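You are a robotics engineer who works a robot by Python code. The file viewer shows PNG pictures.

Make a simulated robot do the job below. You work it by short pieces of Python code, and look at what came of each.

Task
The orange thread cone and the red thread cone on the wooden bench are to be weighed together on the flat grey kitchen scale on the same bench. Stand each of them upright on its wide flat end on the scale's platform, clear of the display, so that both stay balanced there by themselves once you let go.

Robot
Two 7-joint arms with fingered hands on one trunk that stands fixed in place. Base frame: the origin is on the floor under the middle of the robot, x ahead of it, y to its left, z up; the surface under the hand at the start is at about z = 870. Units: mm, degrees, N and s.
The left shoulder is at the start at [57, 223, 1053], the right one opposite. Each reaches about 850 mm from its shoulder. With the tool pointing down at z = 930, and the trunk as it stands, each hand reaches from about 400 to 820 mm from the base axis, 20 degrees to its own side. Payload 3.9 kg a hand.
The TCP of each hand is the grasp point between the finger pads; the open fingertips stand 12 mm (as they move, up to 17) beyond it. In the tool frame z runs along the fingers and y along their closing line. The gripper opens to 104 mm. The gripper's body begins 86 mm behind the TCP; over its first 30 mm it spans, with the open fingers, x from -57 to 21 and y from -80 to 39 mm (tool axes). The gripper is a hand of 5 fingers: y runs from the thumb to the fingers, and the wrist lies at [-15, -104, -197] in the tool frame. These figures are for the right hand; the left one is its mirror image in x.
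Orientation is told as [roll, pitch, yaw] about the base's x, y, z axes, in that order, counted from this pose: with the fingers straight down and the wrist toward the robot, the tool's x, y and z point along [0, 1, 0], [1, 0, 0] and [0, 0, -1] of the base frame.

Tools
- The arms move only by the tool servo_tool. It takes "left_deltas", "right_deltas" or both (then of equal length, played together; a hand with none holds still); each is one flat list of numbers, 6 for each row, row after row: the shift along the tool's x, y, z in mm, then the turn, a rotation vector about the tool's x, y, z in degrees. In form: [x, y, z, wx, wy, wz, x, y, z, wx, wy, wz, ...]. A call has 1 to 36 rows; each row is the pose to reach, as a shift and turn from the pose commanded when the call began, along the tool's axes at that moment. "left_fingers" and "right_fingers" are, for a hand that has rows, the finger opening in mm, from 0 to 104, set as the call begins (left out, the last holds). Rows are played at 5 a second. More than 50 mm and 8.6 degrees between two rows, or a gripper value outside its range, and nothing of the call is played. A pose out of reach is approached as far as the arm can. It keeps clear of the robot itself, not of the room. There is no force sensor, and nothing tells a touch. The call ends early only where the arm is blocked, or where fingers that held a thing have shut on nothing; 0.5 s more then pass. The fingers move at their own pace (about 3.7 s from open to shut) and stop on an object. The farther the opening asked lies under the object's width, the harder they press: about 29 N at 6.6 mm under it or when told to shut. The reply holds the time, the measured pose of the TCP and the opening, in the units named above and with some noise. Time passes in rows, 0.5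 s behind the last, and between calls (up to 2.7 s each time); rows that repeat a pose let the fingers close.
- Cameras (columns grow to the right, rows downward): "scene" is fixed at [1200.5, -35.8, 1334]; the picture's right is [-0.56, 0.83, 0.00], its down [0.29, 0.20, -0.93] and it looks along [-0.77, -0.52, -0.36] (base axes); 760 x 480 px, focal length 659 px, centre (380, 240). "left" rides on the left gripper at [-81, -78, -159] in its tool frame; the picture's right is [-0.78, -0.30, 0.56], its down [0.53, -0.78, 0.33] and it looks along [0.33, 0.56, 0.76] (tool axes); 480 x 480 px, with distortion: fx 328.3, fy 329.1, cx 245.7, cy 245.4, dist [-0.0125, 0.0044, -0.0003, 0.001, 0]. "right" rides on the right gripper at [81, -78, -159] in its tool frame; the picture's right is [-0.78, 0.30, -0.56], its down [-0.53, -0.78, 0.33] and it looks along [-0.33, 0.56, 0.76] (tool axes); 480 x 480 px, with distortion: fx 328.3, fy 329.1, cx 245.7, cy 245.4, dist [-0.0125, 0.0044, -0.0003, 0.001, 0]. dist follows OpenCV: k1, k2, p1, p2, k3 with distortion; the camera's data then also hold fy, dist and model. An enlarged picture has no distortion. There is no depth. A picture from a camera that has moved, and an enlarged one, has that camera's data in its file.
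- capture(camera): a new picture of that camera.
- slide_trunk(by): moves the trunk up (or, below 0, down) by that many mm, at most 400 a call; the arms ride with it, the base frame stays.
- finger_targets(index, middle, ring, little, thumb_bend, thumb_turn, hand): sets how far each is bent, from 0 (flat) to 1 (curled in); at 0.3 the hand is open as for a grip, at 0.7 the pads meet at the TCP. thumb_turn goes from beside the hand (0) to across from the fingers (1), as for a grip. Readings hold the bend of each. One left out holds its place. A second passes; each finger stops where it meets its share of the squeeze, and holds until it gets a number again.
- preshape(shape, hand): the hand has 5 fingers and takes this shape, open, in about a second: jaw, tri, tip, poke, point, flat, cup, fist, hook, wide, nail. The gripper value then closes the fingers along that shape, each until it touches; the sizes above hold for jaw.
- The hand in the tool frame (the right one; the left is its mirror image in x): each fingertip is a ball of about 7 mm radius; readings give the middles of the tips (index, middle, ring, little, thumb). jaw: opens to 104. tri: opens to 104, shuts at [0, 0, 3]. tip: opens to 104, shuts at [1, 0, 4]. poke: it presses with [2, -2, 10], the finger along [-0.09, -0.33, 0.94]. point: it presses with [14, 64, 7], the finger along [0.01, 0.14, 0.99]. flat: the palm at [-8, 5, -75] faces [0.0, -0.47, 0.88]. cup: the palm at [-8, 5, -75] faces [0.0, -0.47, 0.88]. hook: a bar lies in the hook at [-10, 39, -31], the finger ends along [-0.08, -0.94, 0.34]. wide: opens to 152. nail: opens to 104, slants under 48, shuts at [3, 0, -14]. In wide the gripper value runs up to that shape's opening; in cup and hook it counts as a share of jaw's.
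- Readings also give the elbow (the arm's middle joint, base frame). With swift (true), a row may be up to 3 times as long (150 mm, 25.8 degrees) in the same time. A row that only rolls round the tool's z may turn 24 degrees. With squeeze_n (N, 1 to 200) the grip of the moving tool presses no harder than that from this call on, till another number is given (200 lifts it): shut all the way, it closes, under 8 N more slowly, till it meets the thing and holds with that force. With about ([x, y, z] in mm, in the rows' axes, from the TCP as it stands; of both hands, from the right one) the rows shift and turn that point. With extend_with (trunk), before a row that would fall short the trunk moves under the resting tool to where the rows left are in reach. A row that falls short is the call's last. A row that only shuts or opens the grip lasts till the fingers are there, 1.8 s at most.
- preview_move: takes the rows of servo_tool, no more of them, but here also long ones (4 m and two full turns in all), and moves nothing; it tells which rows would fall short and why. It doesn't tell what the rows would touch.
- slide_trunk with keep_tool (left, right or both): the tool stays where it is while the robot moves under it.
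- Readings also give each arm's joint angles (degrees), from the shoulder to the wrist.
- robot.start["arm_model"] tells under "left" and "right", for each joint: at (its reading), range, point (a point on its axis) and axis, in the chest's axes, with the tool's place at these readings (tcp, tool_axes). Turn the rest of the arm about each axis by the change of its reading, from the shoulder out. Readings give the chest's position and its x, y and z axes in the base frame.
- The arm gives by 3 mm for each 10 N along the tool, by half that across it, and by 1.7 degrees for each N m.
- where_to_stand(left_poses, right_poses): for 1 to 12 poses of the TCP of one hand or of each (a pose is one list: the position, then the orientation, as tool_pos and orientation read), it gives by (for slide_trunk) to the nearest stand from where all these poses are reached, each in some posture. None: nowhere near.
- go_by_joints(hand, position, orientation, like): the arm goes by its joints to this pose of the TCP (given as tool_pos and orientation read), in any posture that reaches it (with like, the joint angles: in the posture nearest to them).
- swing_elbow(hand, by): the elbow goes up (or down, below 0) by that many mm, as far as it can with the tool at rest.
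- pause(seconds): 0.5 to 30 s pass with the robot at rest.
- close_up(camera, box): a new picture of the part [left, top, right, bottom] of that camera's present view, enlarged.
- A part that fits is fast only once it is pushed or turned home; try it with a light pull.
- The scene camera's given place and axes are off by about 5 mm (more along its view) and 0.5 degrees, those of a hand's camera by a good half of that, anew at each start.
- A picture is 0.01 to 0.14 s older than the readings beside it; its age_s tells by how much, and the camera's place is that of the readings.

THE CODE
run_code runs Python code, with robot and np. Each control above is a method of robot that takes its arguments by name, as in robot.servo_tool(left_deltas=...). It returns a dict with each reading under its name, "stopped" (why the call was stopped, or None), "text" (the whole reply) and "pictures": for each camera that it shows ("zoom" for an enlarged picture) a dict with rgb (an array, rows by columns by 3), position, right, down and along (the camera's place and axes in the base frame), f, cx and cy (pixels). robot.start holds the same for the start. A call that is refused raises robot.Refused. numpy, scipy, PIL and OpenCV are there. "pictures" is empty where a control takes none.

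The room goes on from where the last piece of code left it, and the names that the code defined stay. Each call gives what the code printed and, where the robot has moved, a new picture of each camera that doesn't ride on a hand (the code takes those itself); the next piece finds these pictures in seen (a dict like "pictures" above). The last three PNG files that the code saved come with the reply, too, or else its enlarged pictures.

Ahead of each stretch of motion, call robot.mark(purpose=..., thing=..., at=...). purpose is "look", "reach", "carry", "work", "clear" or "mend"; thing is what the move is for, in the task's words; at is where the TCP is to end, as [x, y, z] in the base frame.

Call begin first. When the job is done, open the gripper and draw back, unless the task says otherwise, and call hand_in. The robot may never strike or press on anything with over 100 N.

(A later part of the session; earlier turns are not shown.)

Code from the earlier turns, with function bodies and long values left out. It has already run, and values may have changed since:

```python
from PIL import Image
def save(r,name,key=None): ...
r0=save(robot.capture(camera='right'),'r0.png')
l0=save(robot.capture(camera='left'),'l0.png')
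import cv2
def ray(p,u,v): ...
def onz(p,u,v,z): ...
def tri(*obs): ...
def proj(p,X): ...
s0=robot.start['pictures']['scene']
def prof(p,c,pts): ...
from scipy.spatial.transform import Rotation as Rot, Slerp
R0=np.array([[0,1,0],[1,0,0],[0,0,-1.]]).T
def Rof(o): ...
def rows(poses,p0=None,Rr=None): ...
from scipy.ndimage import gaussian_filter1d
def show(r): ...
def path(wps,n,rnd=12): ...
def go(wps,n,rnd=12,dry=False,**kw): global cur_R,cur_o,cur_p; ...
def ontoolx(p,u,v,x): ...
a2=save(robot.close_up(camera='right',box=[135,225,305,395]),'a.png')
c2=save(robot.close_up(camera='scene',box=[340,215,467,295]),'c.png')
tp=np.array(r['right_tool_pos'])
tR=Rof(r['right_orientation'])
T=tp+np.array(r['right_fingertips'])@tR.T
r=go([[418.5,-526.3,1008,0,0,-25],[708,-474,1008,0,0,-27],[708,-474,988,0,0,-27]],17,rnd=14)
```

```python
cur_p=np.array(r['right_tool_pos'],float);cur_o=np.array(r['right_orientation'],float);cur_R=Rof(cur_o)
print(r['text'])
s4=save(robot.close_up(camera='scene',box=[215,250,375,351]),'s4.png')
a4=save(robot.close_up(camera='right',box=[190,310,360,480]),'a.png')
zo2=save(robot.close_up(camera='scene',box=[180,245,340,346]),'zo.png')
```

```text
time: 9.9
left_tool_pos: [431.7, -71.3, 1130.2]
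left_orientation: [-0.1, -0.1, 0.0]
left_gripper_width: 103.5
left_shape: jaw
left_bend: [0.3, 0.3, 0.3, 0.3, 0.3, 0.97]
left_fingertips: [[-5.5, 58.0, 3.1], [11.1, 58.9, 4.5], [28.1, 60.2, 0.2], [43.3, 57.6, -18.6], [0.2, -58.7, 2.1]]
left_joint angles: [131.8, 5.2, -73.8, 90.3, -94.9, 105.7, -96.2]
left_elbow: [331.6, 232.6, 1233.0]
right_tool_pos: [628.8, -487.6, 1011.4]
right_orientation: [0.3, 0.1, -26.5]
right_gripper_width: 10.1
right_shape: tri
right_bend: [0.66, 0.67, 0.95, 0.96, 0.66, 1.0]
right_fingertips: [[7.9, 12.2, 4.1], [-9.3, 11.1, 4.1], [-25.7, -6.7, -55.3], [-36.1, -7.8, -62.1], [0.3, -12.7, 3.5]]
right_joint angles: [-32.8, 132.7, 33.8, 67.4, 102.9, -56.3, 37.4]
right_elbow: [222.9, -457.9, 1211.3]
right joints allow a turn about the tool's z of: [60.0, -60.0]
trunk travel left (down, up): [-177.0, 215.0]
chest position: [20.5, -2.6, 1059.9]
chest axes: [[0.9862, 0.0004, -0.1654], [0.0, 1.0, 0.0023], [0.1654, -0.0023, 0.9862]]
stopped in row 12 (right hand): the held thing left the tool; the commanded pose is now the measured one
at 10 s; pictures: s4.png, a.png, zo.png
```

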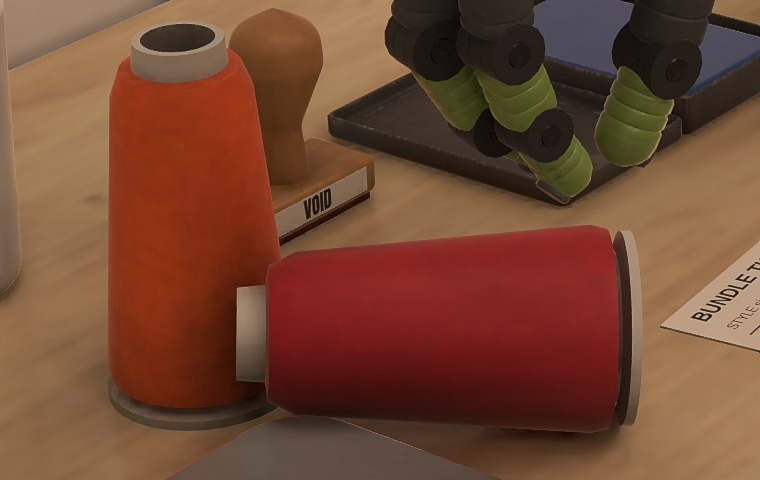

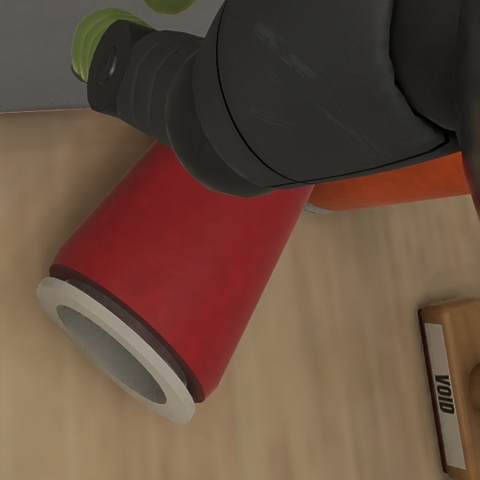

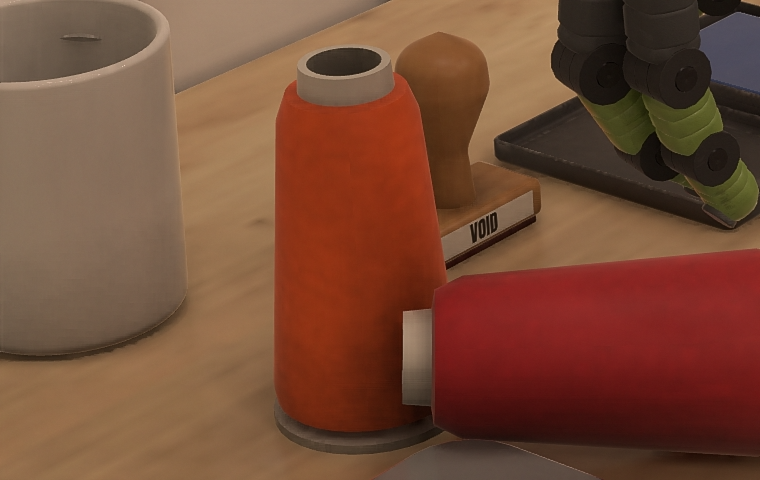

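```python
from scipy.optimize import least_squares
print('base',tri((s4,633,328),(a4,115,351)))
print('orange',onz(zo2,345,61.5,984).round(1))
# silhouette fit
profR=[(0,28.5),(3,28.5),(5,28),(10,30.5),(97,23.6),(104,20),(104.1,13.7),(114,13.7)]
def ax(az,el):
    az,el=np.radians([az,el]);return np.array([np.cos(el)*np.cos(az),np.cos(el)*np.sin(az),np.sin(el)])
def silres(B,A,p,u,v,r0=30.5,r1=23.6):
    o,d=ray(p,u,v);n=np.cross(A,d);dist=abs((o-B)@n)/np.linalg.norm(n)
    h=np.linalg.lstsq(np.stack([A,-d],1),o-B,rcond=None)[0][0]
    return dist-(r0+(h-10)*(r1-r0)/87)
def res(x):
    B=x[:3];A=ax(x[3],x[4]);e=[]
    for p,u,v in [(s4,295,253),(s4,590,225),(s4,300,415),(s4,590,432),(a4,157,143),(a4,60,248),(a4,313,186),(a4,218,386)]: e.append(silres(B,A,p,u,v))
    for p,u,v,h in [(s4,633,328,0),(a4,115,351,0),(s4,237,334,114)]:
        o,d=ray(p,u,v);e+=list(np.cross(B+h*A-o,d))
    return e
f=least_squares(res,[560,-530,902,-55,5]);print(f.x.round(1),np.round(f.fun,1))
B=f.x[:3];A=ax(*f.x[3:]);print('top',B+114*A,'mid',B+50*A)
# arm model
M=robot.start['arm_model']['right']
q0=np.array(M['at']);PT=np.array(M['point']);AX=np.array(M['axis']);AX/=np.linalg.norm(AX,axis=1)[:,None];RG=np.array(M['range'])
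chestP=np.array(r['chest position']);chestR=np.array(r['chest axes']).T
def rv(a,t):
    K=np.array([[0,-a[2],a[1]],[a[2],0,-a[0]],[-a[1],a[0],0]]);return np.eye(3)+np.sin(t)*K+(1-np.cos(t))*K@K
def fk(q,cp=None,cR=None):
    Rm=(chestR if cR is None else cR).copy();t=(chestP if cp is None else cp).copy();pts=[]
    for i in range(7):
        pts.append(Rm@PT[i]+t)
        Ri=rv(AX[i],np.radians(q[i]-q0[i]));t=t+Rm@(PT[i]-Ri@PT[i]);Rm=Rm@Ri
    return Rm@np.array(M['tcp'])+t,Rm@np.array(M['tool_axes']).T,np.array(pts)
p_,R_,pts=fk(r['right_joint angles']);print(p_,Rot.from_matrix(R_@R0.T).as_euler('xyz',degrees=True),pts.round())
```

```text
base (array([ 544.9, -534.7,  903.7]), [1.6, 1.6])
orange [ 596.  -659.1  984. ]
[ 544.3 -535.   902.9  -46.8    3.4] [-0.3 -0.3 -0.4 -0.  -0.9 -0.2 -1.  -0.4  0.7  0.1 -1.1 -1.7 -0.7  0.8
 -0.1  0.3 -0.3]
top [ 622.15685721 -617.98658013  909.72860095] mid [ 578.46361002 -571.37822541  905.91265792]
[ 629.5203574  -485.61905176 1014.07097564] [ 1.61535480e-01 -5.24792573e-03 -2.66075681e+01] [[  59. -153. 1054.]
 [  59. -223. 1054.]
 [ 104. -295. 1103.]
 [ 226. -456. 1213.]
 [ 324. -466. 1220.]
 [ 529. -453. 1211.]
 [ 559. -467. 1167.]]
at 10 s; pictures: none, as the robot has not moved
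```

```python
for uv in [(607,260),(520,362),(430,465)]: print('edge',onz(s0,*uv,872).round())
for uv in [(181,43),(90,140),(0,240)]: print('edge',onz(r0,*uv,872).round())
for uv in [(380,45),(478,105)]: print('edge L',onz(l0,*uv,872).round())
def eul(Rm): return Rot.from_matrix(Rm@R0.T).as_euler('xyz',degrees=True)
def Ry(t): return Rot.from_euler('y',t,degrees=True).as_matrix()
def Rx(t): return Rot.from_euler('x',t,degrees=True).as_matrix()
def Rz(t): return Rot.from_euler('z',t,degrees=True).as_matrix()
Wv=np.array([-15,-104,-197.]);Sh=np.array([59,-223,1054.])
def chk(name,p,Rm):
    o=eul(Rm);w=p+Rm@Wv
    t=robot.preview_move(right_deltas=rows([(p,o)]))['text'].split('\n')[0]
    ws=robot.where_to_stand(right_poses=[[float(x) for x in list(p)+list(o)]])['text']
    print(name,p.round(),o.round(),'wrist',w.round(),round(np.linalg.norm(w-Sh)),ws,'|',t[:330])
for tau in (-5,0,5,10,15):
    Rm=Rof([0,0,43.2])@Ry(tau)
    chk(f'opt1 {tau}',B+48*A+Rm@[0,0,10],Rm)
    chk(f'opt1 {tau} up',B+48*A+Rm@[0,0,10]+[0,0,60],Rm)
for ro in (0,15,28):
    Rm=Rof([0,0,-136.8])@Rx(ro)
    chk(f'opt2 {ro}',B+70*A+Rm@[0,0,5],Rm)
```

```text
edge [  47. -316.  872.]
edge [ 467. -308.  872.]
edge [ 710. -305.  872.]
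edge [ 833. -317.  872.]
edge [ 557. -317.  872.]
edge [ 397. -318.  872.]
edge L [ 838. -319.  872.]
edge L [ 634. -337.  872.]
opt1 -5 [ 578. -571.  896.] [-5.  0. 43.] wrist [ 500. -640. 1093.] 609 by: -100.0 | every row is in reach
opt1 -5 up [ 578. -571.  956.] [-5.  0. 43.] wrist [ 500. -640. 1153.] 615 by: None | every row is in reach
opt1 0 [ 577. -570.  896.] [ 0.  0. 43.] wrist [ 512. -652. 1093.] 625 by: None | every row is in reach
opt1 0 up [ 577. -570.  956.] [ 0.  0. 43.] wrist [ 512. -652. 1153.] 631 by: None | every row is in reach
opt1 5 [ 577. -569.  896.] [ 5.  0. 43.] wrist [ 523. -664. 1091.] 641 by: None | right hand would fall short: row 1 (row 1: joint 1 at its end (1 is at the shoulder); short by 13.0 mm and 6.0 degrees; the last pose is in reach with the trunk moved by -50.0 mm; with extend_with the robot looks for a place from which the rows are in reach)
opt1 5 up [ 577. -569.  956.] [ 5.  0. 43.] wrist [ 523. -664. 1151.] 647 by: None | right hand would fall short: row 1 (row 1: joint 1 at its end (1 is at the shoulder); short by 12.0 mm and 7.0 degrees; no clear posture reaches the last pose from here; it does with the tool turned by [-1.0, -30.0, -2.0] degrees about the base axes; with extend_with the robot looks for a place from which the rows are in reach)
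opt1 10 [ 576. -569.  896.] [10.  0. 43.] wrist [ 534. -676. 1087.] 657 by: None | right hand would fall short: row 1 (row 1: joint 1, 5 at its end (1 is at the shoulder); short by 23.0 mm and 11.0 degrees; no clear posture reaches the last pose from here; it does with the tool turned by [-1.0, -30.0, -4.0] degrees about the base axes; with extend_with the robot looks for a place from which the rows are in rea
opt1 10 up [ 576. -569.  956.] [10.  0. 43.] wrist [ 534. -676. 1147.] 662 by: None | right hand would fall short: row 1 (row 1: joint 1 at its end (1 is at the shoulder); short by 21.0 mm and 13.0 degrees; no clear posture reaches the last pose from here; it does with the tool turned by [-1.0, -30.0, -4.0] degrees about the base axes; with extend_with the robot looks for a place from which the rows are in reach)
opt1 15 [ 575. -568.  896.] [15.  0. 43.] wrist [ 544. -687. 1083.] 672 by: None | right hand would fall short: row 1 (row 1: joint 1, 5 at its end (1 is at the shoulder); short by 34.0 mm and 16.0 degrees; no clear posture reaches the last pose from here; it does with the tool turned by [-22.0, -21.0, 0.0] degrees about the base axes; with extend_with the robot looks for a place from which the rows are in rea
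opt1 15 up [ 575. -568.  956.] [15.  0. 43.] wrist [ 544. -687. 1143.] 677 by: None | right hand would fall short: row 1 (row 1: the arm is stretched; short by 29.0 mm and 19.0 degrees; no clear posture reaches the last pose from here; it does with the tool turned by [-22.0, -21.0, 0.0] degrees about the base axes; with extend_with the robot looks for a place from which the rows are in reach)
opt2 0 [ 592. -586.  902.] [   0.    0. -137.] wrist [ 658. -504. 1099.] 663 by: None | right hand would fall short: row 1 (row 1: joint 1, 2 at its end (1 is at the shoulder); short by 30.0 mm and 22.0 degrees; no clear posture reaches the last pose from here; it does with the tool turned by [-1.0, -30.0, 0.0] degrees about the base axes; with extend_with the robot looks for a place from which the rows are in reac
opt2 15 [ 593. -585.  902.] [   0.   15. -137.] wrist [ 619. -540. 1119.] 647 by: None | right hand would fall short: row 1 (row 1: joint 1, 2 at its end (1 is at the shoulder); short by 16.0 mm and 12.0 degrees; the last pose is in reach with the trunk moved by -100.0 mm; with extend_with the robot looks for a place from which the rows are in reach)
opt2 28 [ 594. -584.  903.] [   0.   28. -137.] wrist [ 583. -574. 1125.] 635 by: None | right hand would fall short: row 1 (row 1: joint 1, 2 at its end (1 is at the shoulder); short by 6.0 mm and 4.0 degrees; the last pose is in reach with the trunk moved by -50.0 mm; with extend_with the robot looks for a place from which the rows are in reach)
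at 10 s; pictures: scene
```

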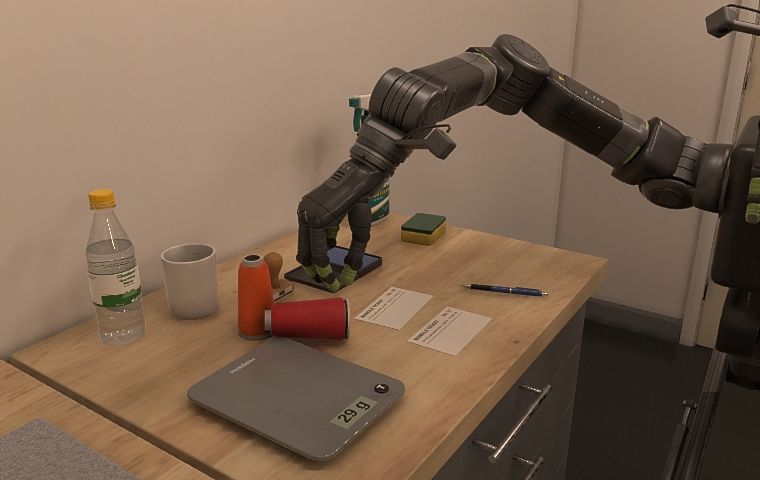

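```python
import time
t0=time.time()
Rm=Rof([0,0,43.2])
for wz in (1090,1000,900,800):
    out=[]
    for d in (590,610,630,650,670,690):
        w=Sh+d*ax(-43,0);w[2]=wz;p=w-Rm@Wv
        ws=robot.where_to_stand(right_poses=[[float(x) for x in list(p)+[0,0,43.2]]])['text']
        out.append((d,ws))
    print(wz,out)
for d in (640,650,660,670):
    w=Sh+d*ax(-43,0);w[2]=1060;p=w-Rm@Wv
    print(d,robot.preview_move(right_deltas=rows([(p,[0,0,43.2])]))['text'].split('\n')[0][:300])
print(time.time()-t0)
cc=save(robot.close_up(camera='scene',box=[280,40,600,242]),'c.png')
cl=save(robot.close_up(camera='scene',box=[640,0,760,76]),'cl.png')
```

```text
1090 [(590, 'by: -100.0'), (610, 'by: -100.0'), (630, 'by: None'), (650, 'by: None'), (670, 'by: None'), (690, 'by: None')]
1000 [(590, 'by: -100.0'), (610, 'by: -100.0'), (630, 'by: -100.0'), (650, 'by: None'), (670, 'by: None'), (690, 'by: None')]
900 [(590, 'by: -100.0'), (610, 'by: -100.0'), (630, 'by: -100.0'), (650, 'by: None'), (670, 'by: None'), (690, 'by: None')]
800 [(590, 'by: -100.0'), (610, 'by: -100.0'), (630, 'by: None'), (650, 'by: None'), (670, 'by: None'), (690, 'by: None')]
640 right hand would fall short: row 1 (row 1: joint 1, 5 at its end (1 is at the shoulder); short by 16.0 mm and 6.0 degrees; the last pose is in reach with the trunk moved by -50.0 mm; with extend_with the robot looks for a place from which the rows are in reach)
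650 right hand would fall short: row 1 (row 1: joint 1, 5 at its end (1 is at the shoulder); short by 25.0 mm and 10.0 degrees; the last pose is in reach with the trunk moved by -100.0 mm; with extend_with the robot looks for a place from which the rows are in reach)
660 right hand would fall short: row 1 (row 1: joint 1 at its end (1 is at the shoulder); short by 36.0 mm and 14.0 degrees; no clear posture reaches the last pose from here; it does with the tool turned by [-22.0, -21.0, 0.0] degrees about the base axes; with extend_with the robot looks for a place fro
670 right hand would fall short: row 1 (row 1: joint 1, 5 at its end (1 is at the shoulder); short by 42.0 mm and 16.0 degrees; no clear posture reaches the last pose from here; it does with the tool turned by [-22.0, -21.0, 0.0] degrees about the base axes; with extend_with the robot looks for a place 
4.32342791557312
at 10 s; pictures: scene, c.png, cl.png
```

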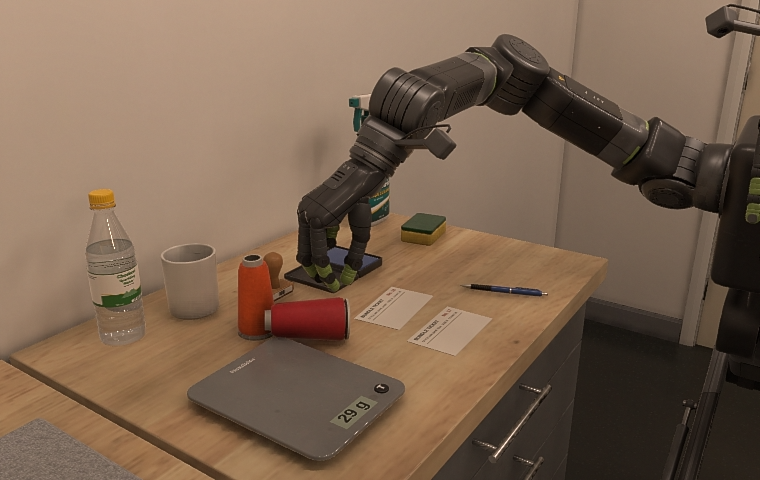

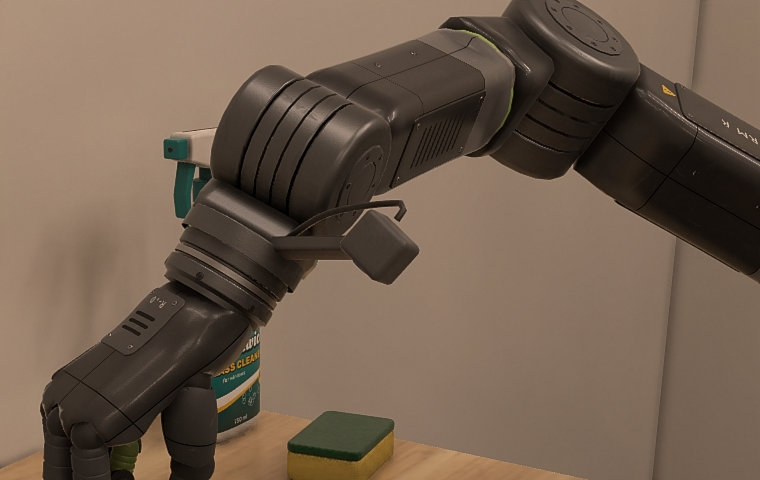

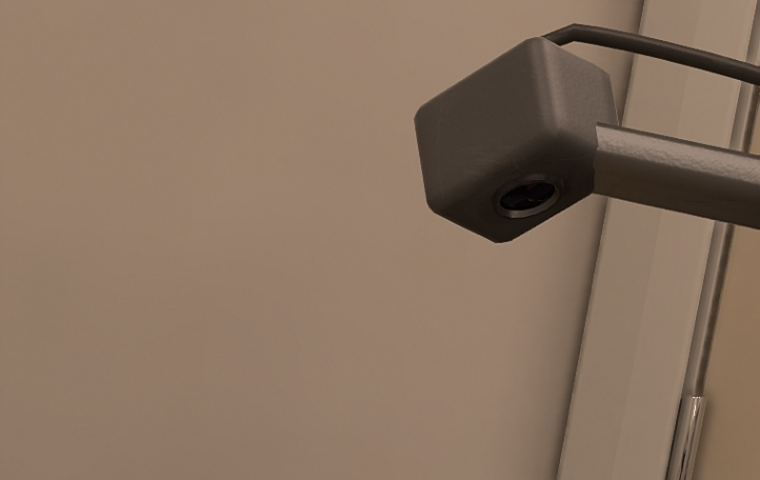

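```python
e1=save(robot.close_up(camera='scene',box=[370,360,560,480]),'e1.png')
e2=save(robot.close_up(camera='left',box=[300,0,480,180]),'e2.png')
im=np.asarray(r0['rgb']).astype(float).mean(2)
for v in range(50,240,20):
    row=im[v]; u=np.argmax(row>125)
    print(v,u,onz(r0,u-0.5,v,872).round(1))
im=Image.fromarray(np.asarray(r0['rgb']).astype('uint8')).crop((0,0,260,260)).resize((780,780),Image.LANCZOS);im.save('e3.png')
```

```text
50 173 [ 802.6 -314.6  872. ]
70 155 [ 735.2 -315.5  872. ]
90 137 [ 676.4 -316.3  872. ]
110 118 [ 623.7 -316.1  872. ]
130 100 [ 578.1 -316.7  872. ]
150 81 [ 536.6 -316.4  872. ]
170 63 [ 500.1 -316.8  872. ]
190 45 [ 467.2 -317.2  872. ]
210 26 [ 436.7 -316.9  872. ]
230 8 [ 409.4 -317.2  872. ]
at 10 s; pictures: e1.png, e2.png, e3.png
```

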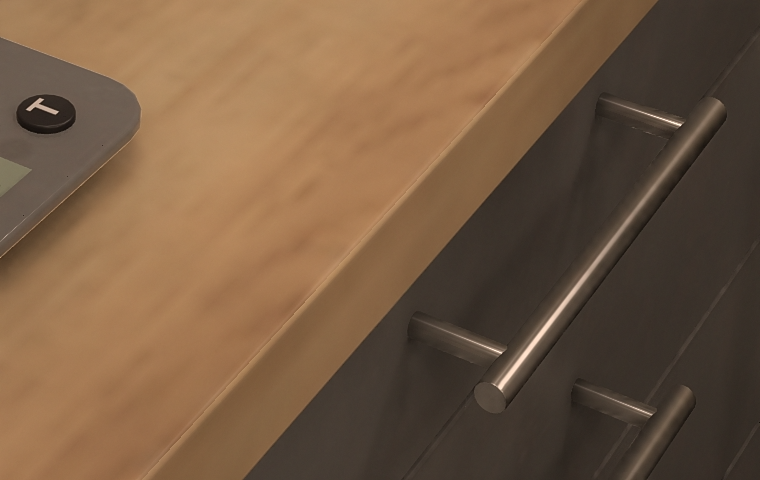

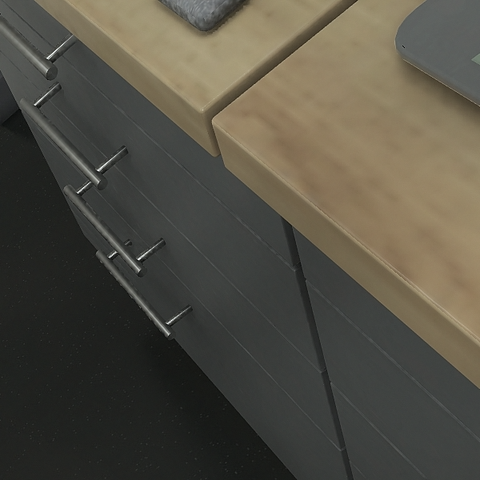

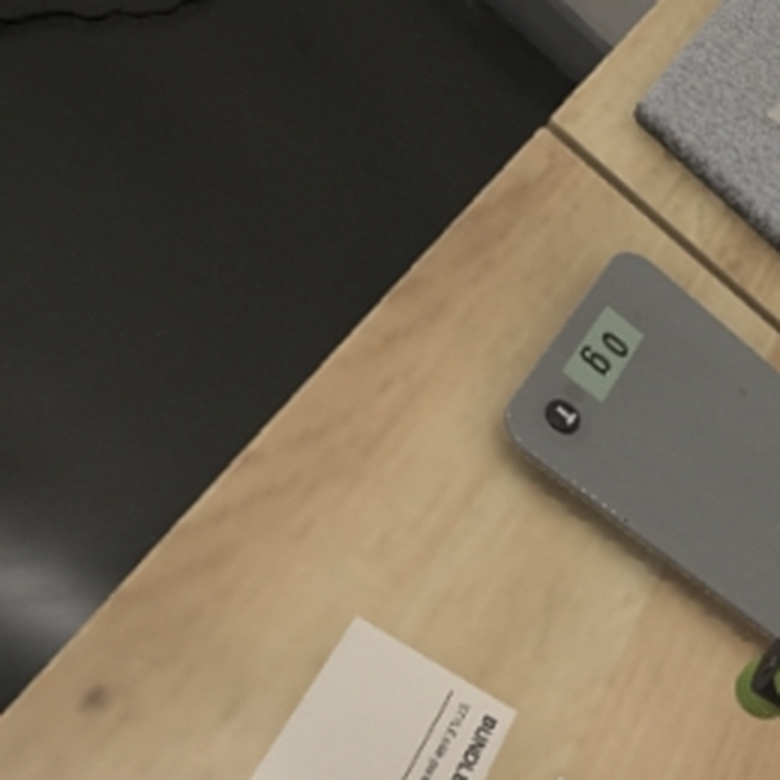

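```python
def ony(p,u,v,y):
    o,d=ray(p,u,v); return (o+d*(y-o[1])/d[1]).round(1)
print(onz(e1,150,478,872),onz(e1,590,0,872),ony(e1,245,478,-316),'handle',ony(e1,490,397,-300),ony(e1,712,110,-300),ony(e1,412,325,-336))
def F(p,Rm): return (np.array(p,float),np.array(Rm))
def rowsF(fr):
    out=[]
    for p,Rm in fr: out+=list(cur_R.T@(p-cur_p))+list(Rot.from_matrix(cur_R.T@Rm).as_rotvec(degrees=True))
    return [round(float(x),2) for x in out]
def pathF(wps,n,rnd=12,start=None,ramp=0.25):
    p0,Rs=start or (cur_p,cur_R)
    W=[(p0,Rs)]+list(wps)
    L=np.r_[0,np.cumsum([np.hypot(np.linalg.norm(W[i+1][0]-W[i][0]),3.5*np.degrees(Rot.from_matrix(W[i][1].T@W[i+1][1]).magnitude()))+1e-6 for i in range(len(W)-1)])]
    s=np.linspace(0,L[-1],600)
    Pp=np.stack([np.interp(s,L,[w[0][i] for w in W]) for i in range(3)],1)
    Rv=Slerp(L,Rot.from_matrix([Rs.T@w[1] for w in W]))(np.clip(s,0,L[-1])).as_rotvec(degrees=True)
    D=np.hstack([Pp,Rv])
    if len(wps)>1:
        E=np.vstack([2*D[0]-D[:0:-1],D,2*D[-1]-D[-2::-1]]);D=gaussian_filter1d(E,rnd/s[1],axis=0)[599:1199]
    tt=np.linspace(0,1,1001);v=np.clip(np.minimum(tt,1-tt)/ramp,0,1);u=np.cumsum(v);u/=u[-1]
    u=np.interp(np.arange(1,n+1)/n,tt,u)
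    Q=np.stack([np.interp(u*L[-1],s,D[:,i]) for i in range(6)],1)
    return [(q[:3],Rs@Rot.from_rotvec(q[3:],degrees=True).as_matrix()) for q in Q]
def goF(wps,n,rnd=12,dry=False,**kw):
    global cur_p,cur_o,cur_R
    fr=pathF(wps,n,rnd);d=rowsF(fr)
    pv=robot.preview_move(right_deltas=d)['text']
    if dry or not pv.startswith('every row'):
        for p,Rm in fr: print(p.round(),eul(Rm).round(),'cam',(p+Rm@[81,-78,-159]).round())
        print(pv);return None
    r=robot.servo_tool(right_deltas=d,**kw)
    if r['stopped']: cur_p=np.array(r['right_tool_pos'],float);cur_R=Rof(r['right_orientation'])
    else: cur_p,cur_R=fr[-1][0].copy(),fr[-1][1].copy()
    cur_o=eul(cur_R);show(r);return r
Rg=Rof([0,0,43.2])@Ry(3)@Rx(-8); Pg=B+40*A+Rg@[0,0,7]
Ra=Rof([0,0,43.2])@Ry(-2)@Rx(-8); Pa=Pg+Ra@[0,0,-65]
print(Pg,eul(Rg),np.linalg.norm(Pg+Rg@Wv-Sh),np.linalg.norm(Pa+Ra@Wv-Sh))
At=Rg.T@A;Bt=Rg.T@(B-Pg);print(At,Bt)
def upright(At,Bt,base,zaz):
    zt=np.array([0,0,1.]);zt=zt-(zt@At)*At;zt/=np.linalg.norm(zt)
    T=np.stack([zt,np.cross(At,zt),At],1);h=ax(zaz,0);Wm=np.stack([h,np.cross([0,0,1],h),[0,0,1]],1)
    Rm=Wm@T.T;return F(np.array(base)-Rm@Bt,Rm)
Fp=upright(At,Bt,[695,-467,889],-106);Fq=upright(At,Bt,[695,-467,930],-106)
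print(Fp[0],eul(Fp[1]),'cam',Fp[0]+Fp[1]@[81,-78,-159],'wrist',Fp[0]+Fp[1]@Wv,np.linalg.norm(Fp[0]+Fp[1]@Wv-Sh))
print('orange in tool',Rg.T@(np.array([596,-657,986])-Pg),Rg.T@(np.array([596,-657,969])-Pg))
fr=pathF([F(Pa,Ra),F(Pg,Rg)],12)+pathF([F(Pg+[-8,10,35],Ra),Fq,Fp],22,start=F(Pg,Rg))
print(robot.preview_move(right_deltas=rowsF(fr))['text'])
for p,Rm in fr: print(p.round(),eul(Rm).round(),'cam',(p+Rm@[111,-104,-166]).round(),round(np.linalg.norm(p+Rm@Wv-Sh)))
```

```text
[ 741.45744012 -312.94295031  872.        ] [ 464.44670713 -312.55183771  872.        ] [ 686.  -316.   830.9] handle [ 555.7 -300.   777.4] [ 362.3 -300.   777.9] [ 538.6 -336.   778.4]
[ 572.09836555 -563.16431629  898.39404024] [ 3.02942807 -7.98896462 42.77857772] 624.1942912017627 612.265868706448
[-0.99373202  0.01471255 -0.11081609] [39.74928097 -0.58850206 -2.56735654]
[ 693.0824222  -473.68738853  928.22428739] [-83.63694694  -0.84299752 -16.09400344] cam [ 665.33043535 -291.87085442  864.20417218] wrist [ 646.4637263  -258.19448979  963.43093144] 595.4452435027116
orange in tool [-80.06395499 -33.5627467  -97.54246766] [-80.95366625 -35.92544697 -80.73098167]
right hand would fall short: row 29, 30, 31, 32, 33, 34 (row 29: joint 1, 2 at its end (1 is at the shoulder); short by 9.0 mm and 6.0 degrees; another posture of the arm reaches the last pose; with extend_with the robot looks for a place from which the rows are in reach)
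right fingertips at the last pose, as now bent (base frame): [[702.0, -479.0, 918.0], [700.0, -481.0, 935.0], [701.0, -422.0, 958.0], [701.0, -416.0, 969.0], [682.0, -474.0, 926.0]]
[ 627. -489. 1010.] [  0.  -0. -25.] cam [ 579. -346. 1177.] 546
[ 623. -495. 1007.] [  1.  -1. -20.] cam [ 561. -356. 1173.] 543
[ 615. -504. 1001.] [  1.  -2. -12.] cam [ 531. -375. 1165.] 542
[ 606. -515.  994.] [ 1. -3. -2.] cam [ 498. -402. 1156.] 546
[ 597. -527.  988.] [ 0. -4.  7.] cam [ 468. -433. 1147.] 554
[ 588. -538.  981.] [ 0. -5. 17.] cam [ 442. -467. 1137.] 566
[ 579. -549.  974.] [-1. -6. 27.] cam [ 420. -503. 1126.] 581
[ 570. -560.  967.] [-1. -7. 37.] cam [ 402. -542. 1116.] 599
[ 566. -567.  951.] [-1. -8. 43.] cam [ 396. -569. 1099.] 613
[ 569. -565.  922.] [ 1. -8. 43.] cam [ 403. -572. 1074.] 619
[ 571. -564.  904.] [ 3. -8. 43.] cam [ 408. -574. 1059.] 623
[ 572. -563.  898.] [ 3. -8. 43.] cam [ 410. -574. 1054.] 624
[ 572. -563.  901.] [ 3. -8. 43.] cam [ 409. -573. 1056.] 622
[ 570. -561.  907.] [ 2. -8. 43.] cam [ 405. -569. 1060.] 617
[ 568. -557.  918.] [ 0. -8. 43.] cam [ 400. -563. 1068.] 609
[ 567. -553.  930.] [-2. -7. 43.] cam [ 396. -551. 1077.] 597
[ 572. -548.  936.] [-7. -5. 41.] cam [ 399. -526. 1078.] 580
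[ 581. -543.  938.] [-12.  -2.  37.] cam [ 408. -494. 1074.] 561
[ 591. -537.  941.] [-18.   1.  33.] cam [ 420. -462. 1067.] 542
[ 600. -531.  943.] [-23.   3.  29.] cam [ 433. -431. 1057.] 527
[ 610. -525.  946.] [-29.   5.  24.] cam [ 448. -402. 1044.] 514
[ 619. -519.  949.] [-36.   6.  20.] cam [ 466. -376. 1030.] 506
[ 629. -513.  951.] [-42.   7.  15.] cam [ 485. -352. 1013.] 502
[ 638. -508.  954.] [-48.   7.  10.] cam [ 505. -331.  995.] 502
[ 648. -502.  957.] [-55.   7.   5.] cam [ 527. -313.  975.] 507
[ 657. -496.  959.] [-61.   6.   1.] cam [ 550. -298.  955.] 517
[ 667. -490.  962.] [-67.   5.  -4.] cam [ 574. -287.  934.] 532
[ 676. -484.  964.] [-73.   3.  -9.] cam [ 598. -279.  913.] 550
[ 685. -479.  967.] [-79.   1. -13.] cam [ 623. -275.  892.] 571
[ 691. -475.  964.] [-83.  -0. -15.] cam [ 639. -275.  875.] 587
[ 693. -474.  951.] [-84.  -1. -16.] cam [ 643. -275.  858.] 592
[ 693. -474.  938.] [-84.  -1. -16.] cam [ 644. -275.  845.] 594
[ 693. -474.  931.] [-84.  -1. -16.] cam [ 644. -275.  837.] 595
[ 693. -474.  928.] [-84.  -1. -16.] cam [ 644. -275.  835.] 595
at 10 s; pictures: scene
```

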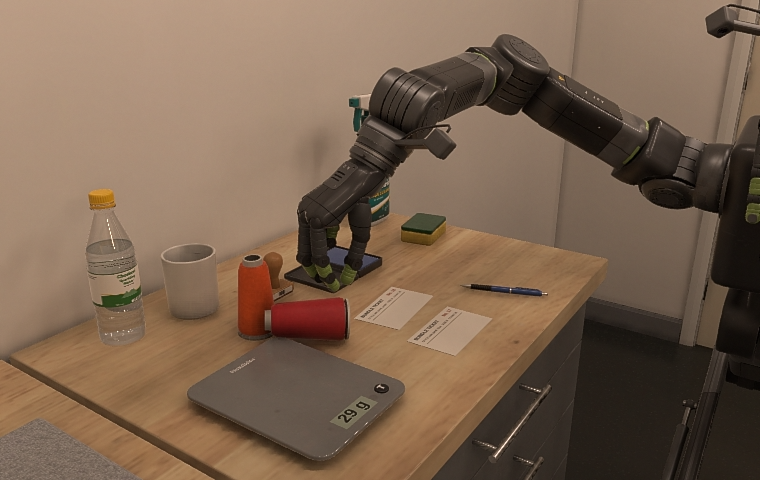

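```python
def ik(p,Rm,qi,fix=None,w=0.02):
    def e(q):
        p_,R_,pts=fk(q)
        return np.r_[p_-p,Rot.from_matrix(Rm.T@R_).as_rotvec(degrees=True)*4,w*(q-qi)]
    s=least_squares(e,np.clip(qi,RG[:,0]+1.1,RG[:,1]-1.1),bounds=(RG[:,0]+1,RG[:,1]-1),max_nfev=60)
    return s.x,np.linalg.norm(s.fun[:6])
def bestmargin(p,Rm,qi):
    def e(q):
        p_,R_,pts=fk(q);m=np.minimum(q-RG[:,0],RG[:,1]-q)
        return np.r_[(p_-p)*3,Rot.from_matrix(Rm.T@R_).as_rotvec(degrees=True)*12,3*np.exp(-m/12),0.05*max(0,990-pts[3][2])]
    s=least_squares(e,np.array(qi,float),max_nfev=150);q=s.x
    return q.round(),round(float(np.linalg.norm(s.fun[:6])),1),round(float(np.minimum(q-RG[:,0],RG[:,1]-q).min()),1),fk(q)[2][3].round()
qc=np.array(r['right_joint angles'])
print('pick flipped',bestmargin(Pg,Rg,[-55,130,40,20,140,-55,-20]))
print('pick normal',bestmargin(Pg,Rg,[100,52,-90,20,100,-55,-20]))
for x,za in [(695,-106),(660,-106),(655,-115),(655,-125),(665,-125),(655,-135)]:
    Fp=upright(At,Bt,[x,-467,889],za)
    print(x,za,'cam',(Fp[0]+Fp[1]@[81,-78,-159]).round(),'wr',(Fp[0]+Fp[1]@Wv).round())
    print('  flipped',bestmargin(*Fp,[-55,140,50,60,30,-90,0]))
    print('  normal',bestmargin(*Fp,[95,30,-90,60,0,-90,0]))
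```

```text
pick flipped (array([-68., 124.,  56.,  25., 159., -81., -81.]), 0.3, -2.0, array([ 253., -486., 1086.]))
pick normal (array([100.,  57., -79.,  25., 125., -86., -75.]), 0.0, 22.6, array([ 252., -489., 1058.]))
695 -106 cam [ 665. -292.  864.] wr [ 646. -258.  963.]
  flipped (array([-76., 159.,  52.,  46.,  33., -85.,  26.]), 0.9, -11.7, array([ 370., -327., 1068.]))
  normal (array([ 87.,  25., -79.,  46.,  -8., -89.,   9.]), 0.0, 26.0, array([ 357., -345.,  990.]))
660 -106 cam [ 630. -292.  864.] wr [ 611. -258.  963.]
  flipped (array([-71., 153.,  48.,  62.,  34., -91.,  32.]), 0.3, -6.1, array([ 356., -358., 1092.]))
  normal (array([ 86.,  33., -81.,  62.,  -5., -97.,   9.]), 0.0, 17.9, array([ 337., -385.,  990.]))
655 -115 cam [ 653. -289.  864.] wr [ 640. -253.  963.]
  flipped (array([-75., 158.,  52.,  50.,  36., -95.,  28.]), 0.7, -10.8, array([ 368., -332., 1072.]))
  normal (array([  86.,   26.,  -80.,   50.,   -6., -100.,   10.]), 0.0, 14.7, array([ 354., -351.,  989.]))
655 -125 cam [ 684. -292.  864.] wr [ 677. -254.  963.]
  flipped (array([-82., 166.,  58.,  26.,  35., -95.,  20.]), 5.6, -19.4, array([ 381., -283., 1034.]))
  normal (array([ 86.,  13., -64.,  23., -21., -96.,   8.]), 0.0, 19.3, array([ 376., -278.,  989.]))
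665 -125 cam [ 694. -292.  864.] wr [ 687. -254.  963.]
  flipped (array([-85., 169.,  62.,  18.,  32., -92.,  17.]), 15.0, -22.4, array([ 383., -266., 1022.]))
  normal (array([ 89.,   6., -58.,   8., -27., -88.,  11.]), 8.2, 5.6, array([ 383., -239., 1007.]))
655 -135 cam [ 714. -299.  864.] wr [ 714. -261.  963.]
  flipped (array([-86., 172.,  66.,  11.,  30., -95.,  16.]), 67.4, -25.1, array([ 384., -250., 1014.]))
  normal (array([ 91.,   6., -76.,   7.,  -8., -94.,  13.]), 66.3, 5.3, array([ 384., -240., 1009.]))
at 10 s; pictures: none, as the robot has not moved
```

```python
def jp(qa,qb,verbose=True):
    pa=fk(qa)[0];pb=fk(qb)[0];dev=0;out=[]
    for t in np.linspace(0,1,11):
        p,Rm,pts=fk(qa+(qb-qa)*t);d=pb-pa;s=np.clip((p-pa)@d/(d@d),0,1);dv=np.linalg.norm(p-pa-s*d);dev=max(dev,dv)
        out.append((p.round(),eul(Rm).round(),pts[5].round(),pts[3].round(),round(dv)))
    if verbose:
        for o in out: print('   ',*o)
    return round(dev),min(o[0][2] for o in out),min(o[0][1] for o in out)
for P in [[520,-540,1040,-5,-8,43],[480,-520,1040,-5,-8,30],[500,-500,1040,-10,-8,20],[540,-520,1040,-20,-8,30],[450,-540,1040,-10,-8,30],[480,-580,1050,-15,-8,35]]:
    q,e=ik(np.array(P[:3],float),Rof(P[3:]),np.array([80,65,-45,70,115,-90,-50.]))
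    print(P,q.round(),round(e,2),jp(qc,q,False))
P=[520,-540,1040,-12,-8,35]
q,e=ik(np.array(P[:3],float),Rof(P[3:]),np.array([80,65,-45,70,115,-90,-50.]));print(q.round(),jp(qc,q))
```

```text
[520, -540, 1040, -5, -8, 43] [ 96.  69. -44.  59. 100. -94. -51.] 0.01 (206, np.float64(979.0), np.float64(-705.0))
[480, -520, 1040, -5, -8, 30] [ 85.  83. -41.  82. 102. -83. -30.] 0.01 (143, np.float64(1014.0), np.float64(-652.0))
[500, -500, 1040, -10, -8, 20] [ 84.  82. -41.  92.  89. -78. -14.] 0.01 (156, np.float64(1011.0), np.float64(-644.0))
[540, -520, 1040, -20, -8, 30] [ 86.  77. -42.  85.  86. -75. -30.] 0.01 (182, np.float64(997.0), np.float64(-671.0))
[450, -540, 1040, -10, -8, 30] [ 83.  91. -43.  88. 106. -78. -34.] 0.01 (108, np.float64(1014.0), np.float64(-642.0))
[480, -580, 1050, -15, -8, 35] [ 87.  83. -40.  74. 100. -84. -47.] 0.0 (124, np.float64(1014.0), np.float64(-682.0))
    [ 630. -486. 1014.] [  0.  -0. -27.] [ 529. -453. 1211.] [ 226. -456. 1213.] 0
    [ 580. -558. 1058.] [ -2.  -3. -28.] [ 477. -512. 1251.] [ 177. -479. 1222.] 51
    [ 526. -615. 1079.] [ -3.  -3. -29.] [ 422. -564. 1270.] [ 131. -499. 1216.] 85
    [ 477. -655. 1079.] [ -3.  -3. -28.] [ 373. -607. 1271.] [  93. -516. 1197.] 129
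    [ 441. -678. 1064.] [ -2.  -2. -25.] [ 335. -640. 1257.] [  66. -530. 1169.] 161
    [ 422. -684. 1040.] [ -0.  -2. -19.] [ 313. -661. 1234.] [  53. -541. 1136.] 174
    [ 421. -675. 1017.] [  1.  -2. -12.] [ 308. -671. 1210.] [  53. -547. 1103.] 169
    [ 435. -653. 1001.] [ 1. -3. -2.] [ 319. -669. 1191.] [  65. -551. 1075.] 147
    [ 460. -621.  998.] [-0. -5.  9.] [ 342. -655. 1185.] [  89. -550. 1055.] 109
    [ 491. -583. 1011.] [-5. -7. 22.] [ 370. -629. 1194.] [ 119. -546. 1047.] 59
    [ 520. -540. 1040.] [-12.  -8.  35.] [ 398. -593. 1220.] [ 152. -538. 1051.] 0
[ 89.  76. -42.  74.  96. -83. -41.] (174, np.float64(998.0), np.float64(-684.0))
at 10 s; pictures: none, as the robot has not moved
```

```python
robot.mark(purpose='mend',thing='red thread cone',at=[572,-563,898])
r=robot.preshape(shape='jaw',hand='right')
P=[525,-545,1045,-12,-8,35]
q,e=ik(np.array(P[:3],float),Rof(P[3:]),np.array([80,65,-48,70,115,-90,-50.]));print(q.round(),jp(qc,q,False))
r=robot.go_by_joints(hand='right',position=P[:3],orientation=P[3:],like=[float(x) for x in q]);show(r)
cur_p=np.array(P[:3],float);cur_R=Rof(P[3:]);cur_o=eul(cur_R)
r5=save(robot.capture(camera='right'),'r5.png')
a5=save(robot.close_up(camera='right',box=[130,180,370,420]),'a5.png')
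```

```text
[ 92.  75. -44.  71.  96. -84. -42.] (183, np.float64(996.0), np.float64(-692.0))
stopped None t 15.8
  right_tool_pos [525.4, -544.3, 1044.9]
  right_orientation [-12.0, -7.8, 35.0]
  right_gripper_width 97.6
  right_bend [0.31, 0.3, 0.3, 0.32, 0.34, 0.97]
  right_fingertips [[5.7, 56.9, 2.9], [-11.0, 58.7, 5.2], [-27.8, 58.8, 0.9], [-42.8, 55.1, -18.4], [0.4, -59.1, 2.0]]
  right_joint angles [89.2, 73.2, -39.1, 70.9, 93.1, -86.0, -41.8]
  right_elbow [162.8, -532.0, 1049.0]
  chest position [18.4, -2.9, 1058.9]
at 16 s; pictures: scene, r5.png, a5.png
```

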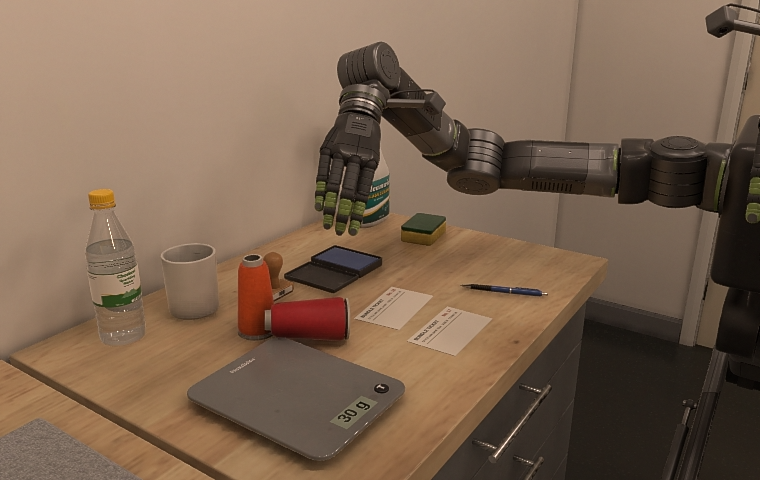

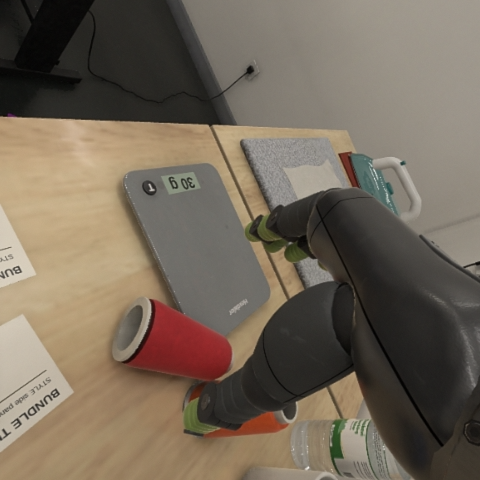

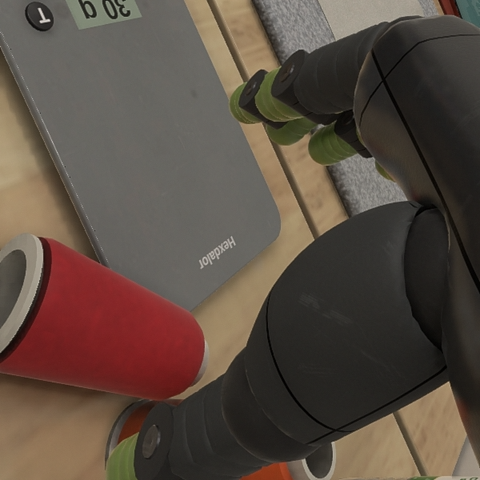

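```python
profO=[(0,28.5),(3,28.5),(10,27.7),(97,20.7),(104,17.5),(114,13.5)]
def overlay(p,items,name):
    im=np.ascontiguousarray(np.asarray(p['rgb']).astype('uint8')).copy()
    for Bc,Ac,pr in items:
        u=np.cross(Ac,[0.3,0.5,0.1]);u/=np.linalg.norm(u);v=np.cross(Ac,u);t=np.linspace(0,2*np.pi,60)
        for h,rad in pr:
            X=Bc+h*Ac+rad*(np.outer(np.cos(t),u)+np.outer(np.sin(t),v))
            cv2.polylines(im,[(proj(p,X)*16).astype(np.int32)],True,(0,255,255),1,cv2.LINE_AA,4)
    Image.fromarray(im).save(name)
pr=[(0,28.5),(10,30.5),(97,23.6),(114,13.7)];po=[(0,28.5),(97,20.7),(114,13.5)];Z=np.array([0,0,1.])
a6=robot.close_up(camera='right',box=[100,260,320,480])['pictures']['zoom']
s6=robot.close_up(camera='scene',box=[215,250,375,351])['pictures']['zoom']
OB=np.array([596,-657,872.])
overlay(a6,[(B,A,pr),(OB,Z,po)],'a.png');overlay(s6,[(B,A,pr),(OB,Z,po)],'s.png')
Fp=upright(At,Bt,[695,-467,889],-106);Fq=upright(At,Bt,[695,-467,930],-106)
fr=pathF([F(Pa,Ra),F(Pg,Rg)],12)+pathF([F(Pg+[-8,10,35],Ra),Fq,Fp],22,start=F(Pg,Rg))
print(robot.preview_move(right_deltas=rowsF(fr))['text'])
print(robot.preview_move(right_deltas=rowsF(fr[:12]))['text'])
```

```text
every row is in reach
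right fingertips at the last pose, as now bent (base frame): [[747.0, -492.0, 923.0], [748.0, -495.0, 940.0], [748.0, -494.0, 957.0], [750.0, -476.0, 974.0], [636.0, -459.0, 927.0]]
every row is in reach
right fingertips at the last pose, as now bent (base frame): [[610.0, -520.0, 904.0], [623.0, -531.0, 902.0], [634.0, -544.0, 904.0], [641.0, -559.0, 922.0], [529.0, -603.0, 888.0]]
at 19 s; pictures: scene, a.png, s.png
```

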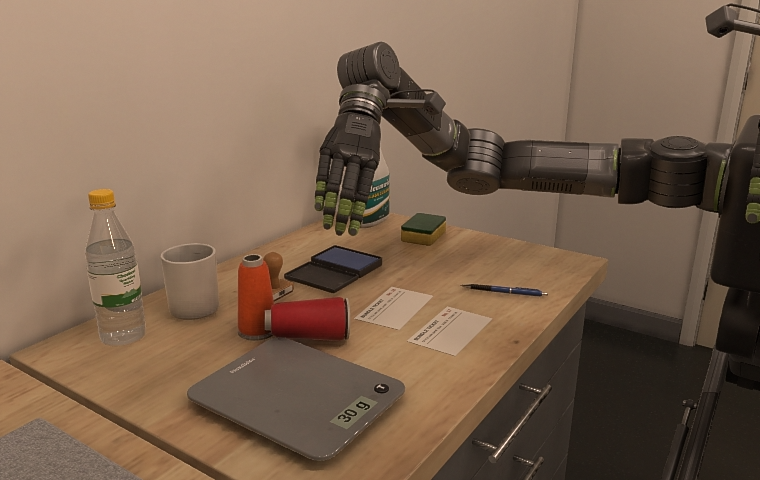

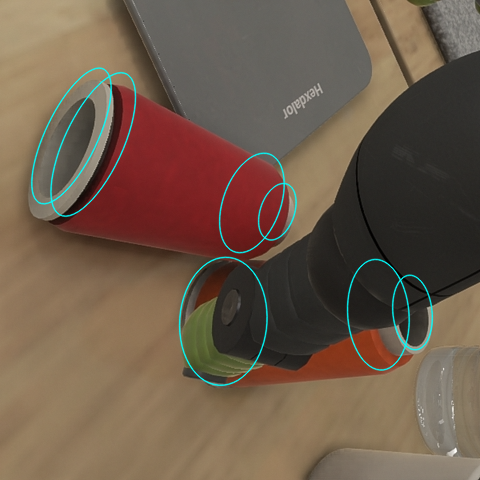

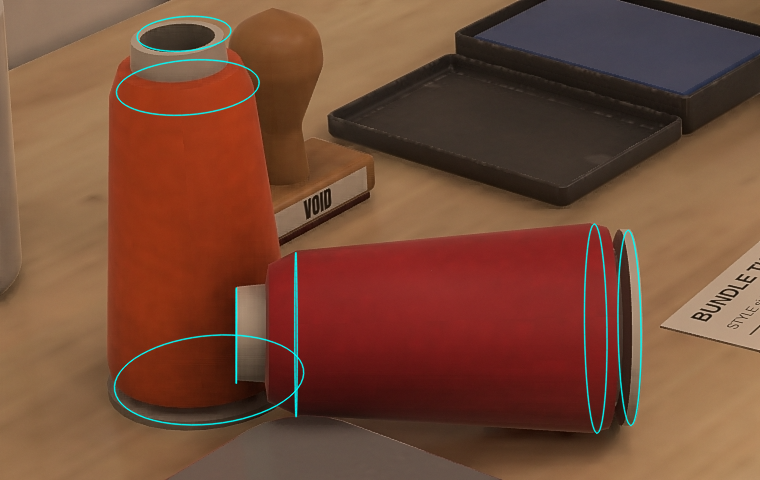

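```python
def res(x):
    B=x[:3];A=ax(x[3],x[4]);e=[]
    for p,u,v in [(s6,295,253),(s6,590,225),(s6,300,415),(s6,590,432),(a6,133,90),(a6,262,157),(a6,66,228),(a6,232,259)]: e.append(silres(B,A,p,u,v))
    for p,u,v,h in [(s6,630,328,0),(a6,70,150,0),(s6,237,334,114)]:
        o,d=ray(p,u,v);e+=list(np.cross(B+h*A-o,d))
    return e
f=least_squares(res,[544,-535,902,-47,3]);print(f.x.round(1),np.round(f.fun,1))
B=f.x[:3];A=ax(*f.x[3:]);yw=f.x[3]+90
print('orange',tri((s6,179,38),(a6,412,316)))
Rg=Rof([0,0,yw])@Ry(3)@Rx(-6); Pg=B+40*A+Rg@[0,0,8]
Ra=Rof([0,0,yw])@Ry(-2)@Rx(-6); Pa=Pg+Ra@[0,0,-70]
print(Pg,eul(Rg),np.linalg.norm(Pg+Rg@Wv-Sh))
print('orange in tool',Rg.T@(np.array([596,-658.5,985])-Pg),Rg.T@(np.array([596,-658.5,969])-Pg))
for t in [[6,45,4],[-11,45,5],[-28,45,1],[-43,45,-15],[0,-46,2],[-11,33,5],[-28,32,1]]: print((Pg+Rg@t).round())
goF([F(Pa,Ra),F(Pg+[0,0,22],Rg)],8,dry=True)
```

```text
[ 541.3 -538.7  900.7  -45.7    4. ] [-0.4 -0.4 -0.2  0.2  0.3  0.2 -0.6  0.3  0.8  0.1 -1.3 -2.3 -0.9 -1.3
  0.2  0.3 -0.7]
orange (array([ 596.2, -659.1,  984.2]), [0.3, 0.3])
[ 569.51102712 -566.35573365  895.49813145] [ 3.0164944  -5.99174708 43.96041208] 627.4179049635537
orange in tool [-79.66670387 -35.30775212 -98.02752121] [-80.50407917 -36.97791549 -82.1369782 ]
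[ 598. -531.  897.]
[ 610. -543.  895.]
[ 621. -555.  898.]
[ 631. -568.  913.]
[ 537. -598.  889.]
[ 601. -551.  893.]
[ 612. -564.  896.]
[ 527. -547. 1040.] [-11.  -8.  36.] cam [ 385. -512. 1168.]
[ 534. -551. 1025.] [-10.  -7.  37.] cam [ 394. -525. 1157.]
[ 544. -557. 1005.] [-7. -7. 40.] cam [ 407. -541. 1143.]
[ 553. -563.  985.] [-5. -6. 42.] cam [ 420. -557. 1128.]
[ 561. -568.  965.] [-2. -6. 44.] cam [ 433. -571. 1112.]
[ 566. -568.  942.] [ 0. -6. 44.] cam [ 443. -577. 1092.]
[ 569. -567.  923.] [ 2. -6. 44.] cam [ 449. -579. 1077.]
[ 570. -566.  917.] [ 3. -6. 44.] cam [ 451. -580. 1072.]
every row is in reach
right fingertips at the last pose, as now bent (base frame): [[606.0, -522.0, 921.0], [620.0, -533.0, 919.0], [631.0, -546.0, 921.0], [639.0, -560.0, 939.0], [527.0, -607.0, 909.0]]
at 21 s; pictures: scene
```

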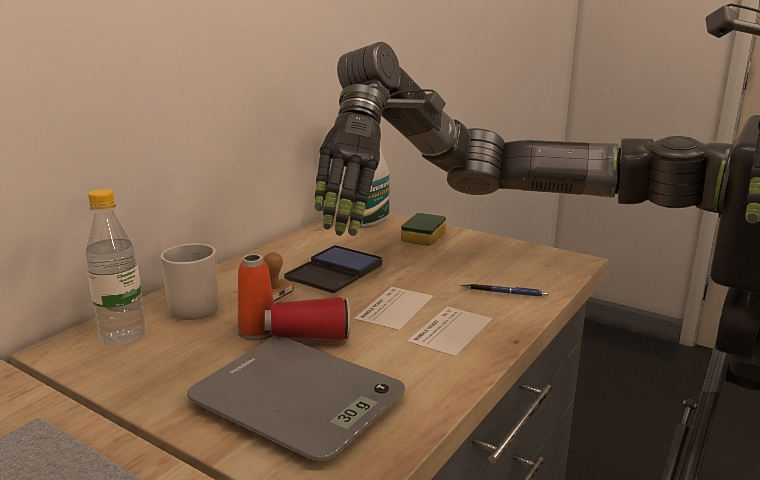

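```python
Pg=Pg+[1,1,1.5];Pa=Pa+[1,1,1.5]
r=goF([F(Pa,Ra),F(Pg+[0,0,22],Rg)],9,right_fingers=82)
r7=save(robot.capture(camera='right'),'r7.png')
a7=robot.close_up(camera='right',box=[100,200,340,440])['pictures']['zoom']
overlay(a7,[(B,A,pr)],'a.png')
s7=save(robot.close_up(camera='scene',box=[185,195,435,353]),'s.png')
```

```text
stopped None t 25.9
  right_tool_pos [571.4, -565.7, 920.3]
  right_orientation [3.0, -6.0, 44.0]
  right_gripper_width 81.8
  right_bend [0.37, 0.39, 0.38, 0.38, 0.4, 0.99]
  right_fingertips [[5.3, 49.0, 5.3], [-10.9, 47.0, 5.0], [-27.8, 48.4, 0.8], [-42.8, 48.8, -14.8], [0.4, -44.5, 4.6]]
  right_joint angles [97.0, 51.6, -42.6, 18.7, 88.8, -95.7, -74.7]
  right_elbow [271.8, -471.3, 1059.2]
  chest position [18.8, -2.9, 1058.9]
at 26 s; pictures: scene, r7.png, a.png, s.png
```

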